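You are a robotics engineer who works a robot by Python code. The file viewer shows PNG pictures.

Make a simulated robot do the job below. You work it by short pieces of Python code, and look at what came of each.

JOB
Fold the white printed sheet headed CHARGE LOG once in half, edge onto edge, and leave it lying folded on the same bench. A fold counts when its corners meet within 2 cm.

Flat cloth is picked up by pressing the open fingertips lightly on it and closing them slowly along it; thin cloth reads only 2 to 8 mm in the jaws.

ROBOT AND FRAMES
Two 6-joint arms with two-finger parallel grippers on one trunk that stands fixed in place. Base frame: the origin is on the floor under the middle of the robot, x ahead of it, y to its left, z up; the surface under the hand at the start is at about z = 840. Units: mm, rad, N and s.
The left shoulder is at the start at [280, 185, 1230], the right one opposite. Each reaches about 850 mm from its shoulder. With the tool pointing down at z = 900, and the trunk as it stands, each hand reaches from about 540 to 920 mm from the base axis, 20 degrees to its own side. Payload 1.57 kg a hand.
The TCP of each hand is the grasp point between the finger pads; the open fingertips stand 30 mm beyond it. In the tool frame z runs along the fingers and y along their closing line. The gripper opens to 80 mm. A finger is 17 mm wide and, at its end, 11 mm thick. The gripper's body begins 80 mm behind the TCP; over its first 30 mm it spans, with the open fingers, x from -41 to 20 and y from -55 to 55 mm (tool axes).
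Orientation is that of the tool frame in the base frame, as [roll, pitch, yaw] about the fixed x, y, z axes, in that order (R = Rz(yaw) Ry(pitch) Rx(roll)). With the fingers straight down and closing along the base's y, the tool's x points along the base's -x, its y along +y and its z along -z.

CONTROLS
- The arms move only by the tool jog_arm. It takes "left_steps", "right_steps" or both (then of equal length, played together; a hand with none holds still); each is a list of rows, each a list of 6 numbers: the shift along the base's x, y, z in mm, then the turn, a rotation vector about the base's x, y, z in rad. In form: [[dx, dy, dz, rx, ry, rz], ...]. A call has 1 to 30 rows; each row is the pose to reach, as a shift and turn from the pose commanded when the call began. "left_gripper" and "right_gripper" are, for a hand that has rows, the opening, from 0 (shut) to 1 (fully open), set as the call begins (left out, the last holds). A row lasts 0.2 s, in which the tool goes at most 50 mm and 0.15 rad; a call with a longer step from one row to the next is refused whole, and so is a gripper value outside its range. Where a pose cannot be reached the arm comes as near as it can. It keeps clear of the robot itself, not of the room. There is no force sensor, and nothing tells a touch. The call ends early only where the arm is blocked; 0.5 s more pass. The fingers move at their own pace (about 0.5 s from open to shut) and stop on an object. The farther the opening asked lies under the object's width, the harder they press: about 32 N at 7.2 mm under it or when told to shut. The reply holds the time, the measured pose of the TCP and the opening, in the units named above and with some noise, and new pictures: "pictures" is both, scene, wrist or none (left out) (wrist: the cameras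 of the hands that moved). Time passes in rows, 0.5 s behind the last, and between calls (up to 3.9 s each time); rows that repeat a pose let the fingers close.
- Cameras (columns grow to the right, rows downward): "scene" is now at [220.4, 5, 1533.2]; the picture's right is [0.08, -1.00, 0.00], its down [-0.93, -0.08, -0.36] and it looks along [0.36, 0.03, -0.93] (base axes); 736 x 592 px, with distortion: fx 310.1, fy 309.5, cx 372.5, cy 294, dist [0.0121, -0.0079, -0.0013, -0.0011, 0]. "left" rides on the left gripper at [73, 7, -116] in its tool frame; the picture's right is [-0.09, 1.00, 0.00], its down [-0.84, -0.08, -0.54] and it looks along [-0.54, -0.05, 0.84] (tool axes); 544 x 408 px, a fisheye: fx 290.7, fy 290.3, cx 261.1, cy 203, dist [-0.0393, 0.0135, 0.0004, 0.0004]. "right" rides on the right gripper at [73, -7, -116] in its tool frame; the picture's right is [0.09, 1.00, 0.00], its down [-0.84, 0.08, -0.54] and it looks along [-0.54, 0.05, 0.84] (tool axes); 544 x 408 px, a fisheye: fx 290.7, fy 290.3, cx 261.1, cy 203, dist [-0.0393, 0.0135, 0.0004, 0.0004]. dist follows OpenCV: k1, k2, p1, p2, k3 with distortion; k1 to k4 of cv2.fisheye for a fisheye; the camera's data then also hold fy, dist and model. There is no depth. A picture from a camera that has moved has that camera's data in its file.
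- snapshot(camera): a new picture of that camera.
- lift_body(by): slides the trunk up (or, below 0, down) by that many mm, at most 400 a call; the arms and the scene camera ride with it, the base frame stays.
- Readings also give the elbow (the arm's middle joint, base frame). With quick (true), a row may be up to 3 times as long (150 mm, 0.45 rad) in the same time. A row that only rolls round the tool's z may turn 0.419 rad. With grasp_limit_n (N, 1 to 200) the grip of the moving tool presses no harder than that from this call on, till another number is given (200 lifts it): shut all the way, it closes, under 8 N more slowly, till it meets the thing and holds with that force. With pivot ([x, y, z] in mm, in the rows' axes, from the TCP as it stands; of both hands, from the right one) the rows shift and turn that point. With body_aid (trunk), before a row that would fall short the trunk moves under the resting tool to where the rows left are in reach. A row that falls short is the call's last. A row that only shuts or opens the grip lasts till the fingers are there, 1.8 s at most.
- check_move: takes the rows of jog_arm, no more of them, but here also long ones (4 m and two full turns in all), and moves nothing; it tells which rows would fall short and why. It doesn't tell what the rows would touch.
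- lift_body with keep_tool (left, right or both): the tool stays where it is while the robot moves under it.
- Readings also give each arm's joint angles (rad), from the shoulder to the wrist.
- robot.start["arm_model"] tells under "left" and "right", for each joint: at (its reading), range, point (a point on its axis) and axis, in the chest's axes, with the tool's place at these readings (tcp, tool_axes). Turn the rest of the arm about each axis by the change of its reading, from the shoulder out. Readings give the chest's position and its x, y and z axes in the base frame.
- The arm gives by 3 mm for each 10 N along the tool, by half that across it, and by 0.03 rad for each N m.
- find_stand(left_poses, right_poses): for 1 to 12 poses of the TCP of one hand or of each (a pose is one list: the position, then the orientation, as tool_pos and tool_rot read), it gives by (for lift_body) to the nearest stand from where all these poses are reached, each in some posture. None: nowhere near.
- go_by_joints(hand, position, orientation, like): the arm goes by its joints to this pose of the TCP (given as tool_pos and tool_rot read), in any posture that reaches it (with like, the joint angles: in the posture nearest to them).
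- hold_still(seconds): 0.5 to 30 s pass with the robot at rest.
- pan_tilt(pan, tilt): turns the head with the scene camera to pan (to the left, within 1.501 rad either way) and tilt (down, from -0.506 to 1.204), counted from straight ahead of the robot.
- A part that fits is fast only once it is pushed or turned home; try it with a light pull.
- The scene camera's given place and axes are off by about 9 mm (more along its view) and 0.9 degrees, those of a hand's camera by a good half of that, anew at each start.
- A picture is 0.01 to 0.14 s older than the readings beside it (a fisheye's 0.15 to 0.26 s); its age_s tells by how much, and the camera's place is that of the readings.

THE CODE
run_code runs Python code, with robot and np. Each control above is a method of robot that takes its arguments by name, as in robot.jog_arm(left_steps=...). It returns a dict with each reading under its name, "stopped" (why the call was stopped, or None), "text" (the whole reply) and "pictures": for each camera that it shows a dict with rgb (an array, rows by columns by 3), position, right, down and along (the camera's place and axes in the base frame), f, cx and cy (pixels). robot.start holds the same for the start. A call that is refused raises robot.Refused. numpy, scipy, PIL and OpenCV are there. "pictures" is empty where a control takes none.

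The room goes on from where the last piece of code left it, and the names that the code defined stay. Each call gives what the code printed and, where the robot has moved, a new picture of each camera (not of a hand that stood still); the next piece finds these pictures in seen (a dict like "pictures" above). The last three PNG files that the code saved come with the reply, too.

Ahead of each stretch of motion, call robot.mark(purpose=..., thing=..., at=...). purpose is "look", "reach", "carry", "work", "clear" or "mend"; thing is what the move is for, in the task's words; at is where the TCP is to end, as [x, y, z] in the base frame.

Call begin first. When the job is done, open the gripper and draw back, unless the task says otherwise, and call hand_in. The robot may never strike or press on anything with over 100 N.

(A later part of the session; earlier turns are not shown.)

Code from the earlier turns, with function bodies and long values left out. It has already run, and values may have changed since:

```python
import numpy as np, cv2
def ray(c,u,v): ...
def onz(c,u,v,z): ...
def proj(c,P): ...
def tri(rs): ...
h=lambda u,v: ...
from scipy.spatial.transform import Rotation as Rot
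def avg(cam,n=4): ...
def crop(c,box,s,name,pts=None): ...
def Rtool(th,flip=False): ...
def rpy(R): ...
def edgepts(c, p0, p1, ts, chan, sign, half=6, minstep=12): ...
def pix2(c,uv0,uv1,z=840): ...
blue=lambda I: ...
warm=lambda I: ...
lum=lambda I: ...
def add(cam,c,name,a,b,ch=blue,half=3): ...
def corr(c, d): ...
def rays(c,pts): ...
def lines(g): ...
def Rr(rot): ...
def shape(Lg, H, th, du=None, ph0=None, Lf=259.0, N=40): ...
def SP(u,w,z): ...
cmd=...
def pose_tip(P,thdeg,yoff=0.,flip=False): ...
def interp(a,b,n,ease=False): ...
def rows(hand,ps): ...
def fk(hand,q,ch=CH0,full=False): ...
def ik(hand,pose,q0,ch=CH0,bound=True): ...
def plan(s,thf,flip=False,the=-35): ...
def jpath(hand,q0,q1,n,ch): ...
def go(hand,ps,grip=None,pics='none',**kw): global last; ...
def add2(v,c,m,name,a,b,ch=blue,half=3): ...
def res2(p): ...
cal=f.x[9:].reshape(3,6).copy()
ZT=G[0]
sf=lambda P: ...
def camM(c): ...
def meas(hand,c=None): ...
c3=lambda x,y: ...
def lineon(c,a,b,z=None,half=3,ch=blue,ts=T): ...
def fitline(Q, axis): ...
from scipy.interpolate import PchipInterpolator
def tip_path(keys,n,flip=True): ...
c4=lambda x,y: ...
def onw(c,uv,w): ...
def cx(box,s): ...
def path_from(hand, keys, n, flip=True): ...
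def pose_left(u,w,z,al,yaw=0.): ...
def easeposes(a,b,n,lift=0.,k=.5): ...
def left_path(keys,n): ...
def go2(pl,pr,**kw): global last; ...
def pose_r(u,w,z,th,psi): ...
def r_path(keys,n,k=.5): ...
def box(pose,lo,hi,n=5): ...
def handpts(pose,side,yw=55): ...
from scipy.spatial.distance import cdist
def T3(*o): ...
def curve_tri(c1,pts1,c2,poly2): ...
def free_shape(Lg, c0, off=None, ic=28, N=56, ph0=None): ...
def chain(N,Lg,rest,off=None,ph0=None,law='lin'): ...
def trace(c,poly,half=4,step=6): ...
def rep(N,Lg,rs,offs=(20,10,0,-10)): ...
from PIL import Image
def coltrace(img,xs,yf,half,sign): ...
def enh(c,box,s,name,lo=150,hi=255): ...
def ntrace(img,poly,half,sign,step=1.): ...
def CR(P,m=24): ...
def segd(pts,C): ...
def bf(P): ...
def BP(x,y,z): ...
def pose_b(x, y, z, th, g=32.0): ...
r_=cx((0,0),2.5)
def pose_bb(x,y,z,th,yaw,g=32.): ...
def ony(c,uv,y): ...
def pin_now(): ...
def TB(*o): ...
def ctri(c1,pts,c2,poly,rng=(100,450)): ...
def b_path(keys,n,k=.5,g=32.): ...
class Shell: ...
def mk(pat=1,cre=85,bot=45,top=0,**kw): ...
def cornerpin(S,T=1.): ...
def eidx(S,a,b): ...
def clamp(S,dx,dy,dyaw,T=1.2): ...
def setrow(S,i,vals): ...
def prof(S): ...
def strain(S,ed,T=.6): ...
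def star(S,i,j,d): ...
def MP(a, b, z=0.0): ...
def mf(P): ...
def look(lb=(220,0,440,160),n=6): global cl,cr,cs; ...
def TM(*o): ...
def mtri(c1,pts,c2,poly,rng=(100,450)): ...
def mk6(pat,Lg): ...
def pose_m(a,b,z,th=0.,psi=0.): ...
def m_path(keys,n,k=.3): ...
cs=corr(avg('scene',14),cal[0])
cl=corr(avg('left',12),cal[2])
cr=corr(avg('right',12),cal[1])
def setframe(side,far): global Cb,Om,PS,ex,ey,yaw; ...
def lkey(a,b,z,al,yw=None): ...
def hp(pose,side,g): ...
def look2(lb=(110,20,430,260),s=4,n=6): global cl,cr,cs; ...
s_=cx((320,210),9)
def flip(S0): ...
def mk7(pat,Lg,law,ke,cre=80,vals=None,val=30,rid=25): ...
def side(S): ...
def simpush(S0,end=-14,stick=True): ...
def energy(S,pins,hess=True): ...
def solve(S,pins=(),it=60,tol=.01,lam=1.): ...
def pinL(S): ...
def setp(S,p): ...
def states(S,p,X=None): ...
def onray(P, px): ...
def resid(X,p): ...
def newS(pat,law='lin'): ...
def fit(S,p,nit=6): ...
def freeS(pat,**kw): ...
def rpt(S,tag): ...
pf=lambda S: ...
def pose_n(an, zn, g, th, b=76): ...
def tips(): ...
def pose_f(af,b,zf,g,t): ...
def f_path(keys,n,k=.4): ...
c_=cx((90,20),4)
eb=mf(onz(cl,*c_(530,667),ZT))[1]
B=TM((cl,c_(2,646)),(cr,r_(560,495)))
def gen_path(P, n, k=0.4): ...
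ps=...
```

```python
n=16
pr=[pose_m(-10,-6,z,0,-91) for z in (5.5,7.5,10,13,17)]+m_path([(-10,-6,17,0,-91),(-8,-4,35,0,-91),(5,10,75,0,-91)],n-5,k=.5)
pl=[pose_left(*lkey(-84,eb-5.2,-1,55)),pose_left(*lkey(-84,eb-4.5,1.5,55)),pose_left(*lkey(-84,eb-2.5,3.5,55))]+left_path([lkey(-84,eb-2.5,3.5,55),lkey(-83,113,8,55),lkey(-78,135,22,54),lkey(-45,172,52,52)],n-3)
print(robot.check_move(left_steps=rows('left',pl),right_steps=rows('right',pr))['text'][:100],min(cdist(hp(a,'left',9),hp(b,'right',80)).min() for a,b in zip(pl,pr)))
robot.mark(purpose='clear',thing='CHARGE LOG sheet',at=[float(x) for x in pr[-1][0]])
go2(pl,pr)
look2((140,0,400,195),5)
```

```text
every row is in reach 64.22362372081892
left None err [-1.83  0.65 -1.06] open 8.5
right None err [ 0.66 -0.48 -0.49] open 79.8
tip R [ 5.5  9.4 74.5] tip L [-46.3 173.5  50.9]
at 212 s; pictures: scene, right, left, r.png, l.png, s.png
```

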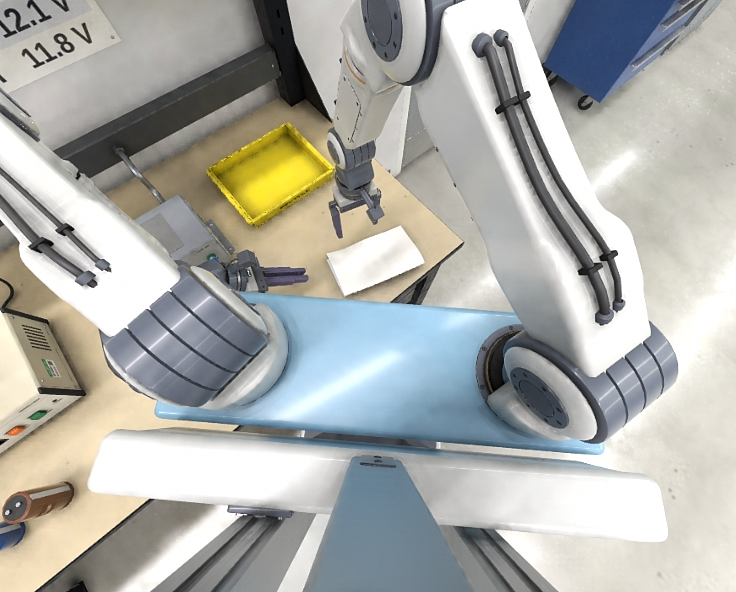

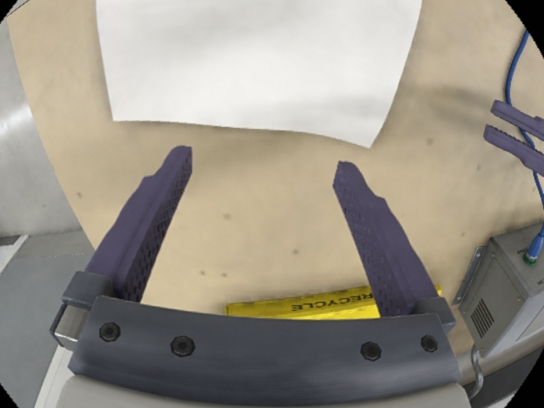

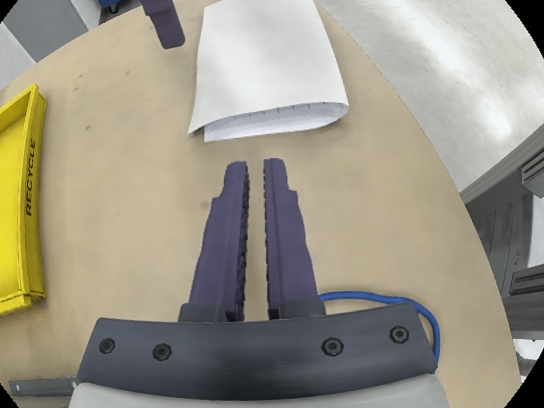

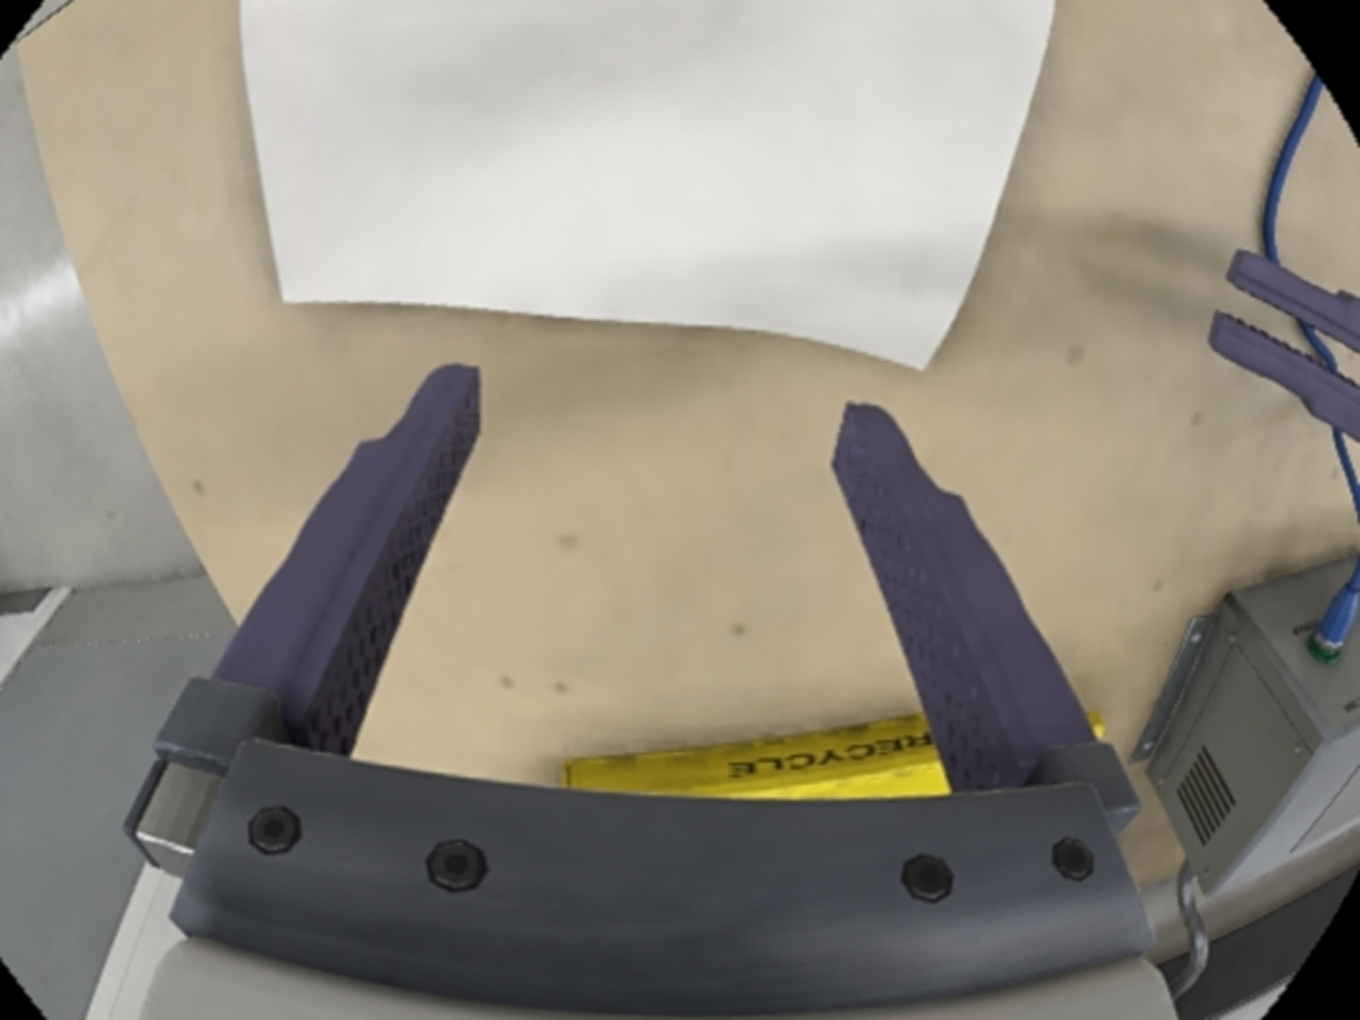

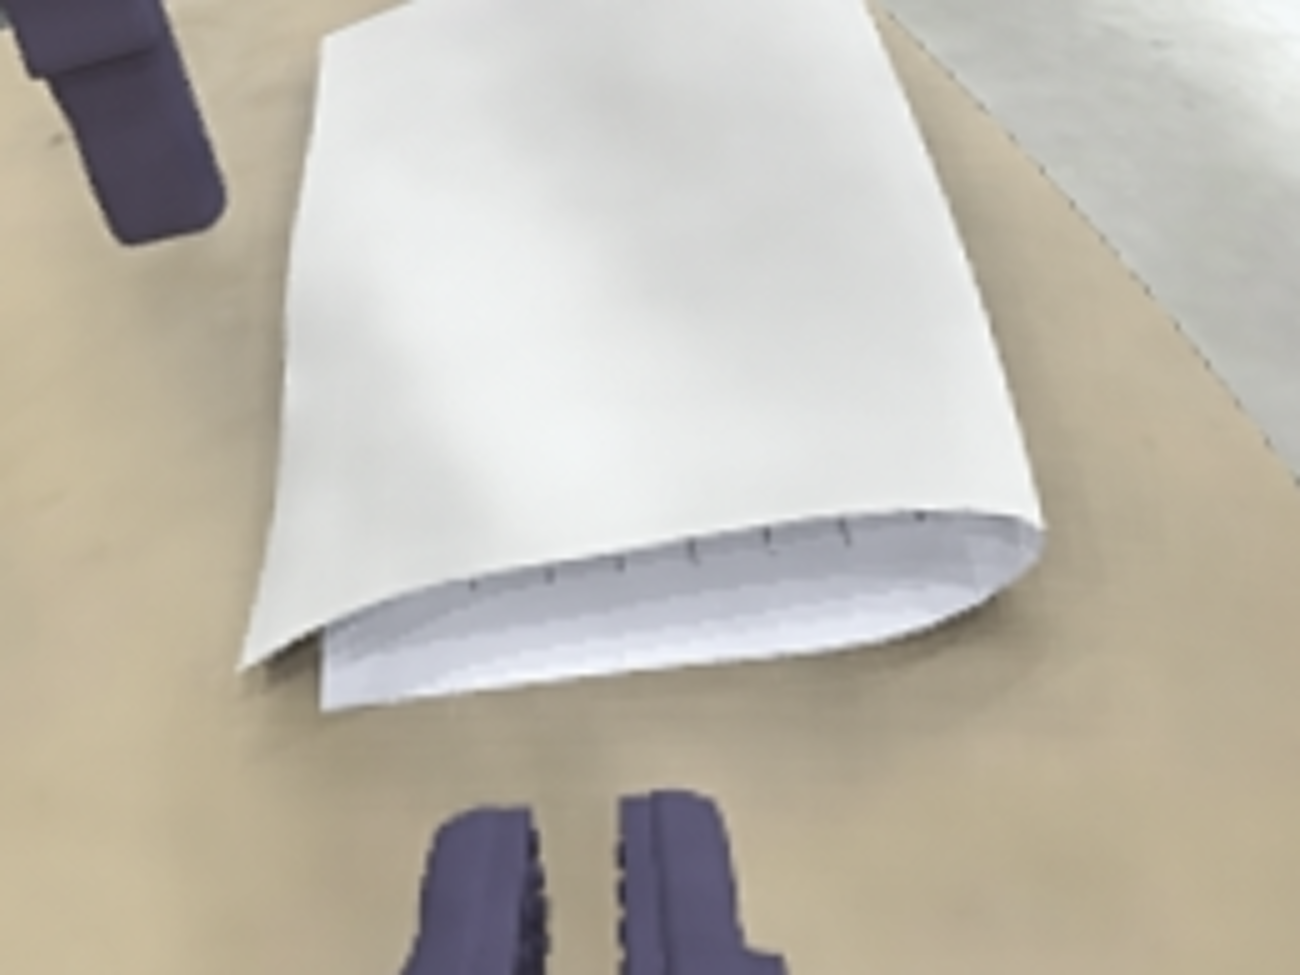

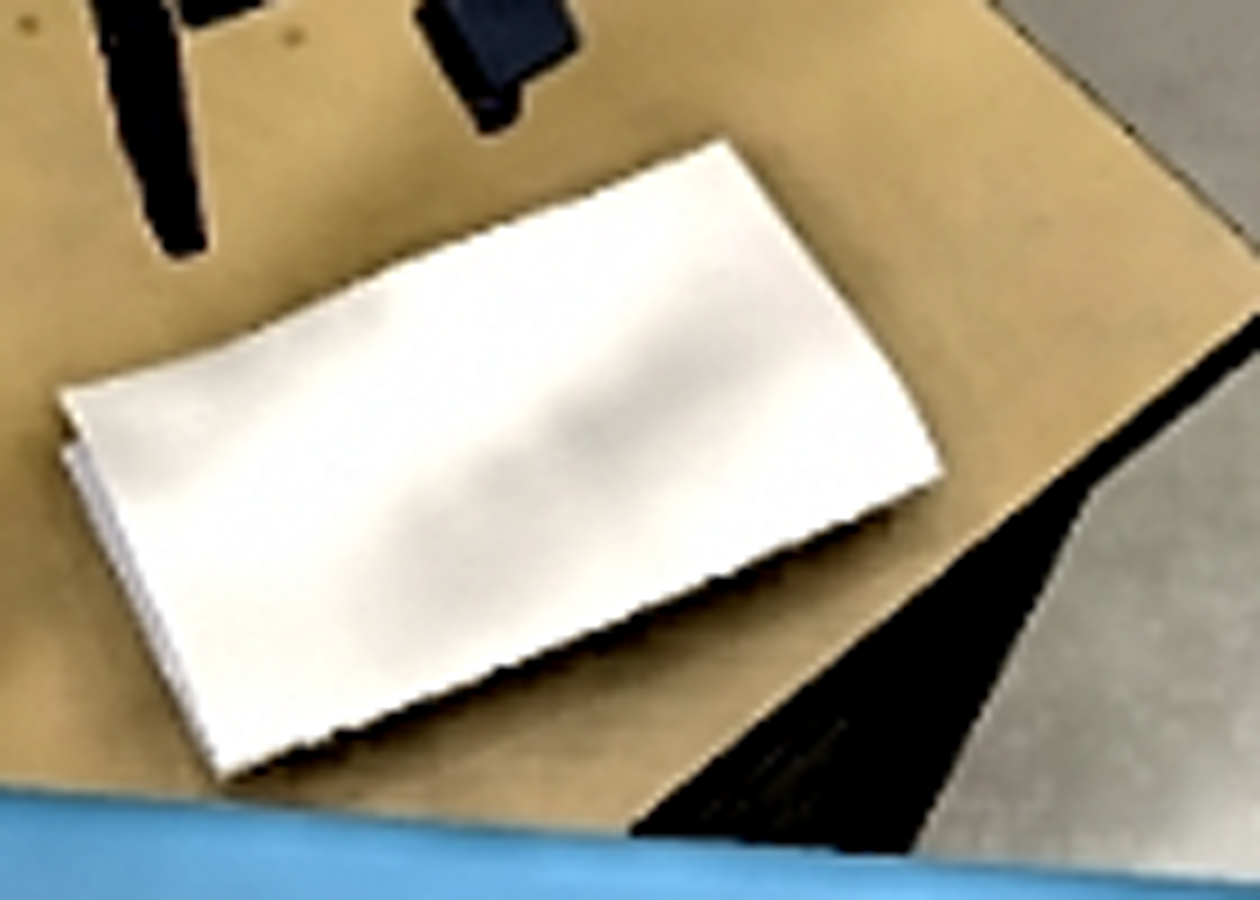

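```python
c_=cx((140,0),5); F13=dict(cl=cl,cr=cr,cs=cs)
def corner(c,p0,p1,p2,ch=2,half=2.):
    # intersect two edges that leave the corner p0 toward p1 and p2; the sheet is the bright side
    I=c['rgb'].astype(float)[...,ch]; L=[]; p0,p1,p2=map(np.array,(p0,p1,p2))
    for q,o in ((p1,p2),(p2,p1)):
        e=q-p0; n=np.array([-e[1],e[0]]); sg=np.sign(n@(o-p0)); E=ntrace(I,[p0+e/np.linalg.norm(e)*1.,q],half,sg,.5)
        m=E.mean(0); d=np.linalg.svd(E-m)[2][0]; L.append((m,d))
    t=np.linalg.solve(np.c_[L[0][1],-L[1][1]],L[1][0]-L[0][0]); return L[0][0]+t[0]*L[0][1]
Bl=corner(cl,c_(239,674),c_(258,610),c_(295,641)); Cl=corner(cl,c_(321,712),c_(322,660),c_(390,703)); Al=corner(cl,c_(323,39),c_(314,110),c_(385,12))
Br=corner(cr,r_(924,372),r_(880,357),r_(948,332)); Ar=corner(cr,r_(283,302),r_(340,302),r_(273,250))
Bs=corner(cs,s_(57,393),s_(150,368),s_(85,445)); As=corner(cs,s_(724,138),s_(640,174),s_(780,210))
B=TM((cl,Bl),(cr,Br)); A=TM((cl,Al),(cr,Ar)); C=mf(onz(cl,*Cl,ZT+.4)); print('B',B,TM((cl,Bl),(cs,Bs)),'C',C.round(1),(B[0]-C).round(1),np.linalg.norm(B[0]-C).round(1))
print('A',A,TM((cl,Al),(cs,As)),'|AB|',np.linalg.norm(A[0]-B[0]))
I=cl['rgb'].astype(float); e=ntrace(I[...,2],[c_(335,710),c_(500,689),c_(680,668)],2.5,-1,step=2); P=np.array([mf(onz(cl,*p,ZT+.4)) for p in e]); k=np.polyfit(P[:,0],P[:,1],1); print('lower side edge slope',k)
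u=np.array([1,k[0],0])/np.hypot(1,k[0]); D=C+215.9*np.array([u[1],-u[0],0]); print('D',D.round(1),(A[0]-D).round(1),np.linalg.norm(A[0]-D).round(1))
for z in (0,2,4,6,8): P=mf(onz(cl,*Bl,ZT+z)); print(z,(P-C).round(1),np.linalg.norm(P-C).round(1))
```

```text
B (array([12.4, 97.9,  5.7]), [0.3, 0.3]) (array([13. , 96.6,  4. ]), [0.4, 0.4]) C [ -1.3 105.    0.4] [13.7 -7.1  5.3] 16.3
A (array([   3.6, -118.9,    0.2]), [0.2, 0.2]) (array([   3.3, -117.2,    1.3]), [0.3, 0.3]) |AB| 217.048220448821
lower side edge slope [ -0.02 105.22]
D [  -4.9 -110.9    0.4] [ 8.5 -8.  -0.2] 11.7
0 [ 15.2 -11.   -0.4] 18.8
2 [14.5 -9.6  1.6] 17.5
4 [13.9 -8.2  3.6] 16.5
6 [13.2 -6.8  5.6] 15.9
8 [12.5 -5.4  7.6] 15.6
at 212 s; pictures: none, as the robot has not moved
```

```python
n=6
pl=left_path([lkey(-45,172,52,52),lkey(-43,185,80,48),lkey(-40,200,115,43)],n)
pr=m_path([(5,10,75,0,-91),(7,10,105,0,-91),(10,10,140,0,-91)],n,k=.5)
print(robot.check_move(left_steps=rows('left',pl),right_steps=rows('right',pr))['text'][:100],min(cdist(hp(a,'left',80),hp(b,'right',80)).min() for a,b in zip(pl,pr)))
robot.mark(purpose='clear',thing='CHARGE LOG sheet',at=[float(x) for x in pr[-1][0]])
go2(pl,pr,left_gripper=1.0,right_gripper=1.0)
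def meas2():
    global cl,cr,cs
    robot.snapshot(camera='right'); cr=corr(avg('right',8),cal[1]); cl=corr(avg('left',8),cal[2]); cs=corr(avg('scene',6),cal[0])
    pj=lambda c,a,b,z: proj(c,MP(a,b,z)[None])[0]
    Bl=corner(cl,pj(cl,12.4,97.9,5.7),pj(cl,9,78,2.5),pj(cl,0,99,13.5),half=2.5); Cl=corner(cl,pj(cl,-1.3,105,.4),pj(cl,-1.5,93,.4),pj(cl,-20,105.3,.4),half=2.5)
    Br=corner(cr,pj(cr,12.4,97.9,5.7),pj(cr,9,78,2.5),pj(cr,-4,99,15),half=2.5)
    Al=corner(cl,pj(cl,3.6,-118.9,.5),pj(cl,2.5,-85,1),pj(cl,-20,-118,6),half=2.5); Ar=corner(cr,pj(cr,3.6,-118.9,.5),pj(cr,2.5,-95,1),pj(cr,-20,-118,6),half=2.5)
    B=TM((cl,Bl),(cr,Br)); A=TM((cl,Al),(cr,Ar)); C=mf(onz(cl,*Cl,ZT+.4)); print('px',Bl.round(2),Cl.round(2),Br.round(2),Ar.round(2))
    print('B',B,'C',C.round(1),'gap',(B[0]-C).round(1),np.linalg.norm(B[0]-C).round(1),'A',A,'gap',np.linalg.norm(A[0]-D).round(1))
meas2()
r=robot.hold_still(seconds=6); print(r['time'])
meas2()
crop(cl,(160,0,380,165),6,'l.png'); crop(cr,(0,0,544,408),2,'r.png'); crop(cs,(0,0,736,592),1.7,'s.png')
```

```text
every row is in reach 100.45849915919963
left None err [-2.19  0.39 -0.03] open 79.9
right None err [-0.53 -0.04 -0.89] open 79.8
px [204.77 121.63] [218.7 127.5] [348.42 119.01] [140.05  96.99]
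B (array([12.9, 98.8,  4. ]), [1.9, 1.9]) C [  0.6 106.4   0.4] gap [12.3 -7.6  3.6] 14.9 A (array([   2.1, -115.4,    7.6]), [2.1, 2.1]) gap 11.0
219.7
px [204.81 121.58] [218.59 127.52] [348.6  119.01] [140.13  96.92]
B (array([12.8, 98.7,  4.4]), [1.7, 1.7]) C [  0.7 106.2   0.4] gap [12.1 -7.5  4. ] 14.8 A (array([   2.1, -115. ,    7.9]), [2.1, 2.1]) gap 11.1
at 220 s; pictures: scene, right, left, l.png, r.png, s.png
```

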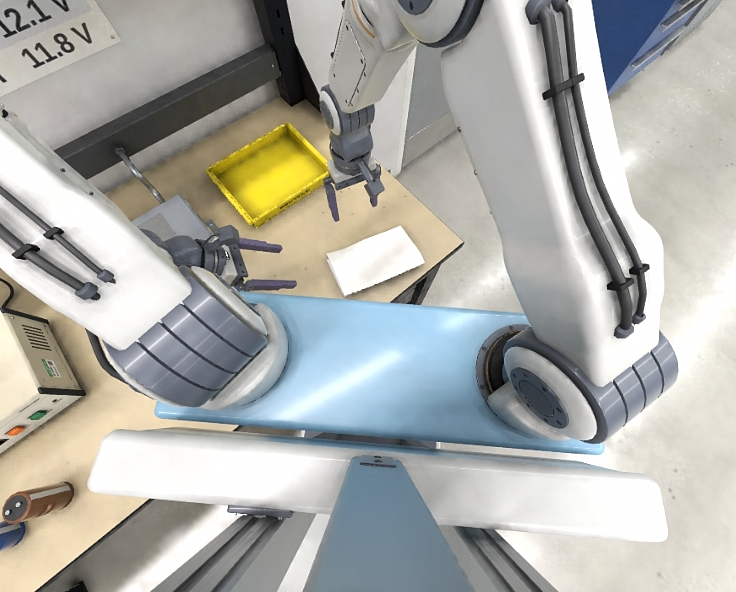

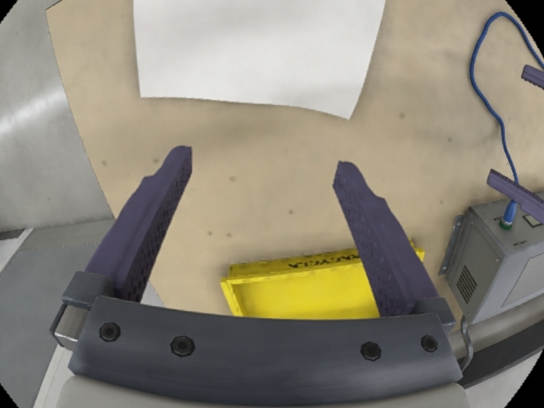

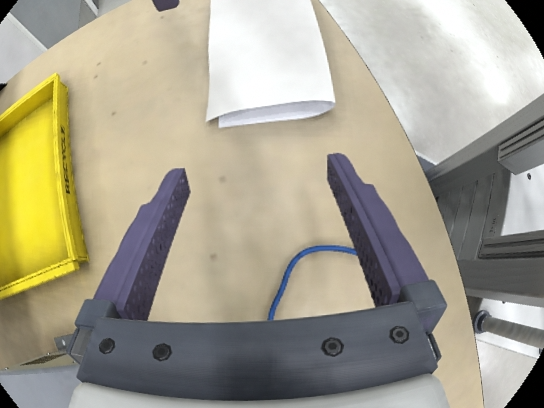

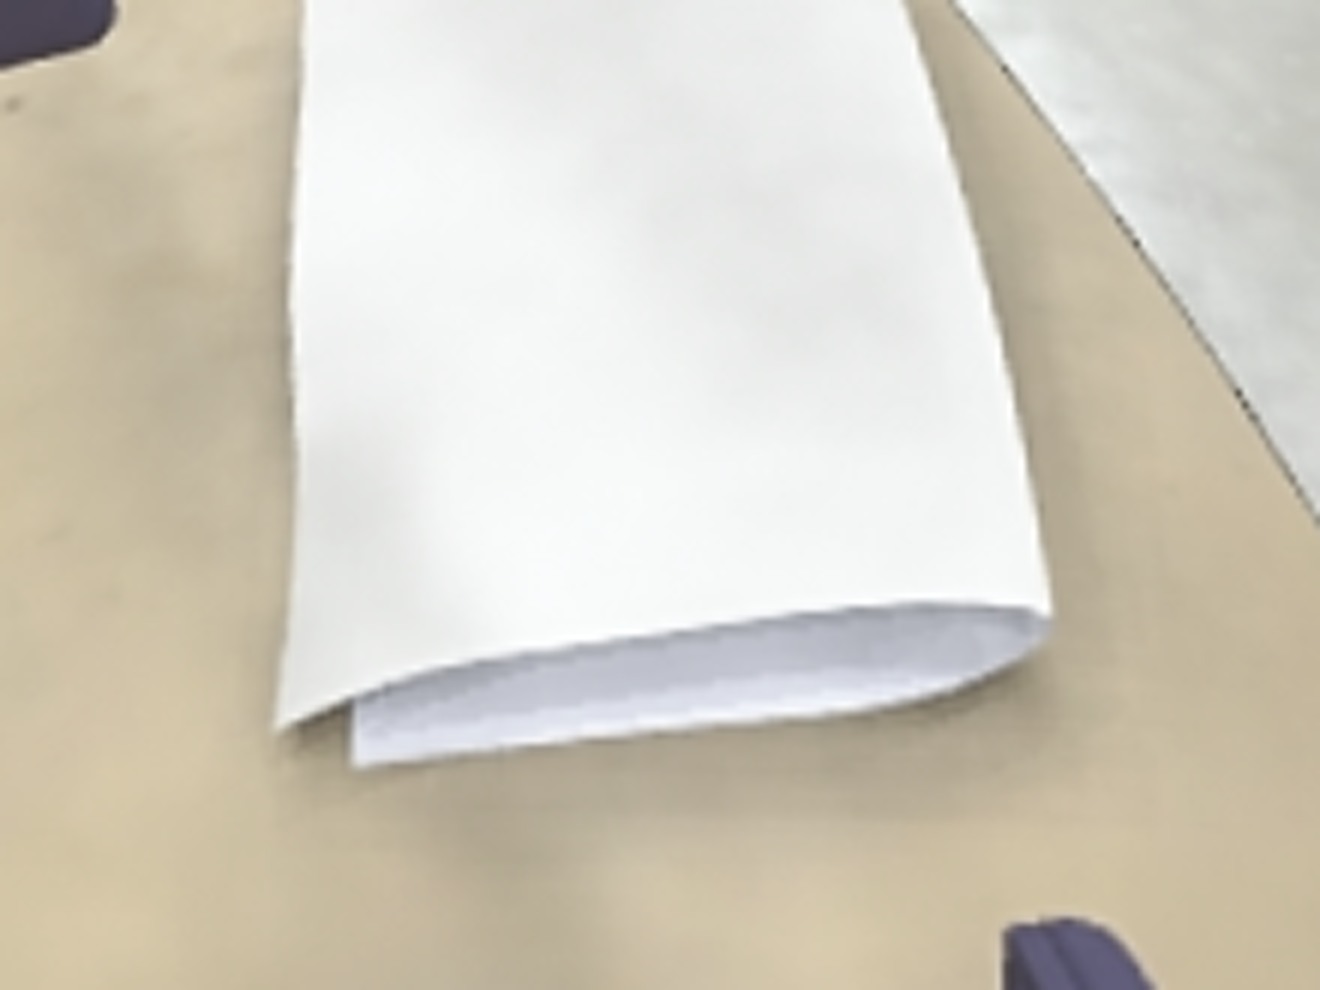

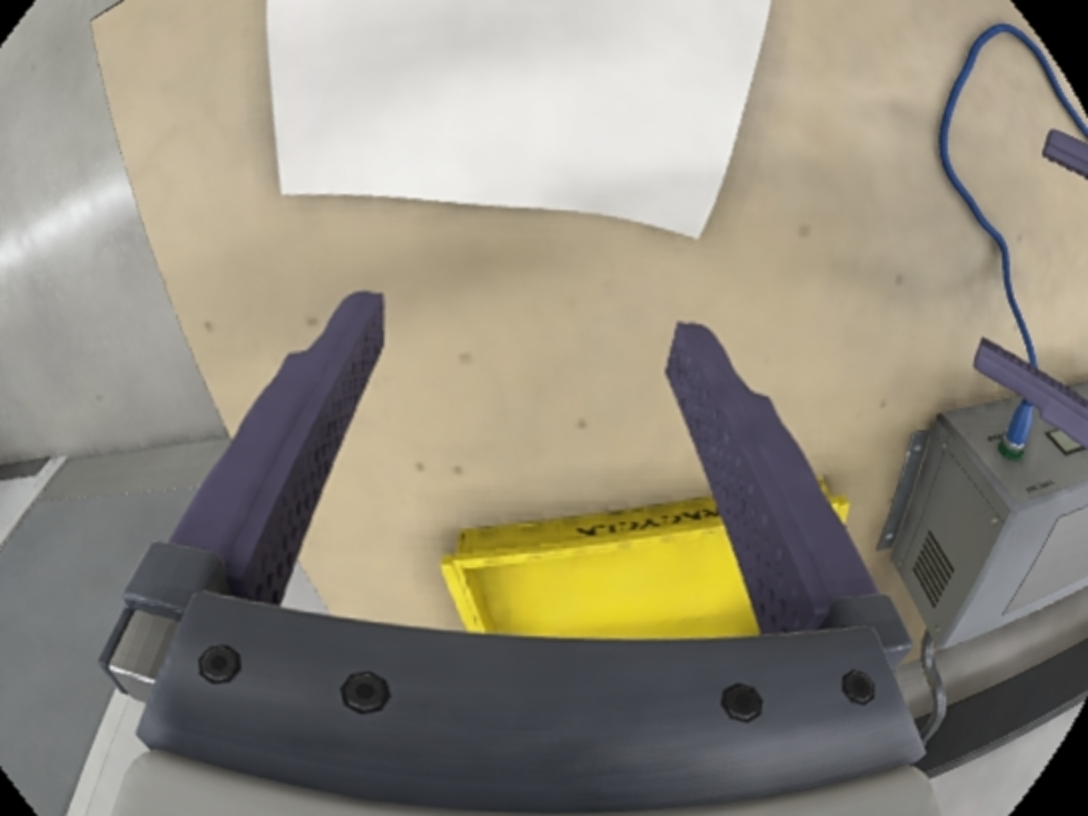

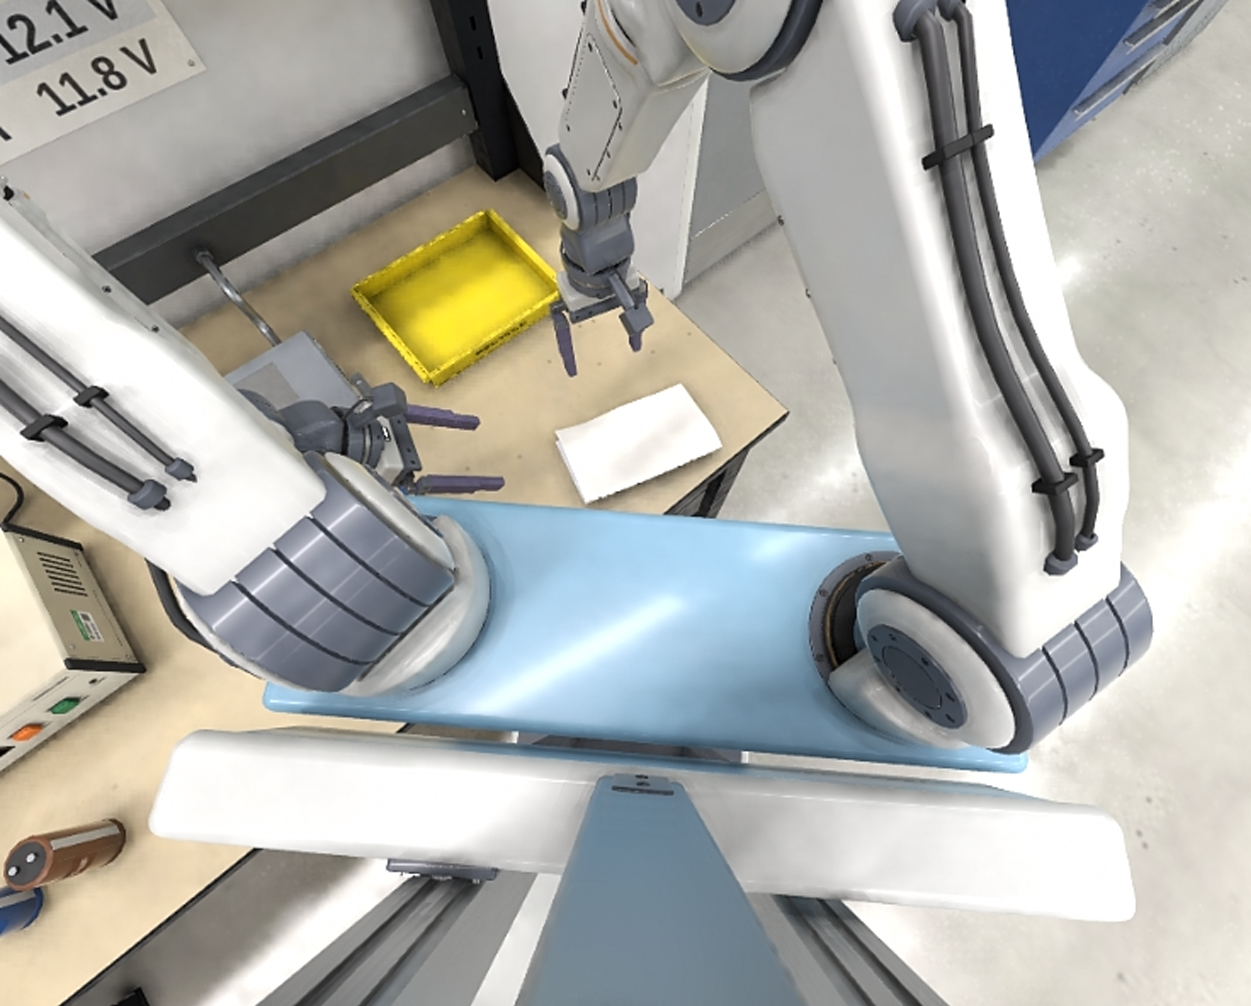

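```python
s0=robot.start['pictures']['scene']
Image.fromarray(np.hstack([s0['rgb'],seen['scene']['rgb']]).astype('uint8')).save('a.png')
print(s0['position'],seen['scene']['position'])
```

```text
[ 220.4    5.  1533.2] [ 220.4    5.1 1571.4]
at 220 s; pictures: a.png
```

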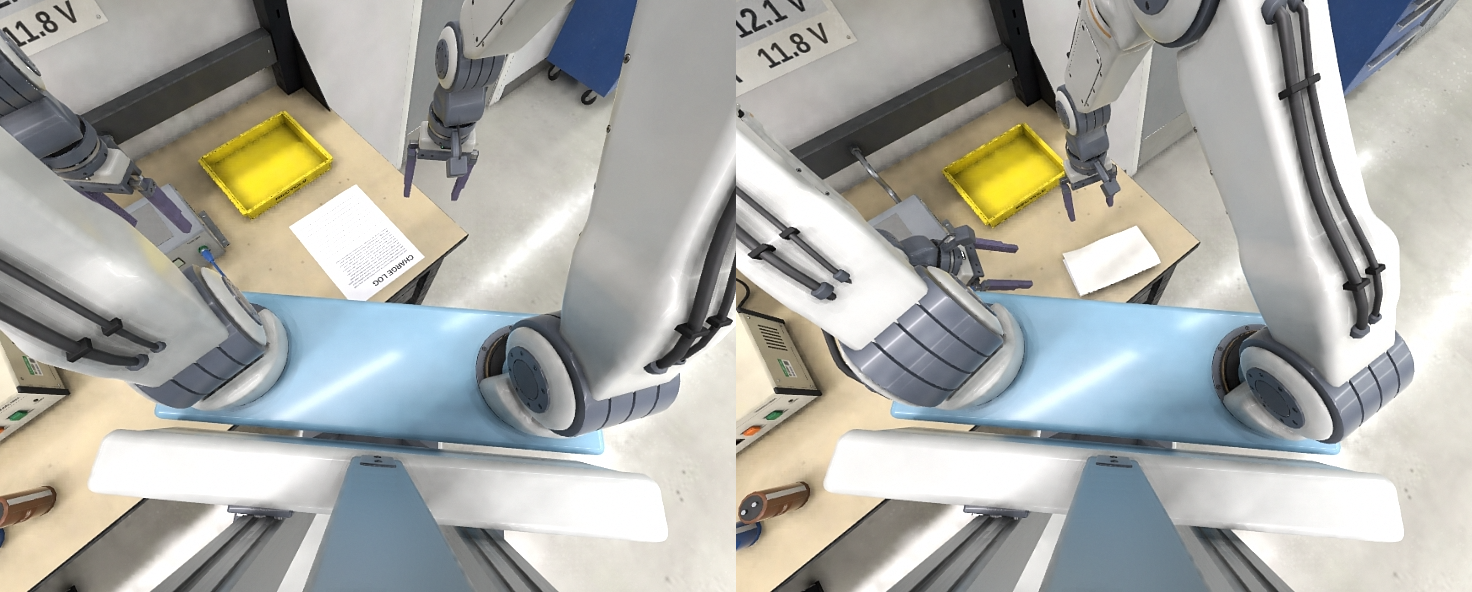

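Request:
hand_in()

```text
Handed in.
```

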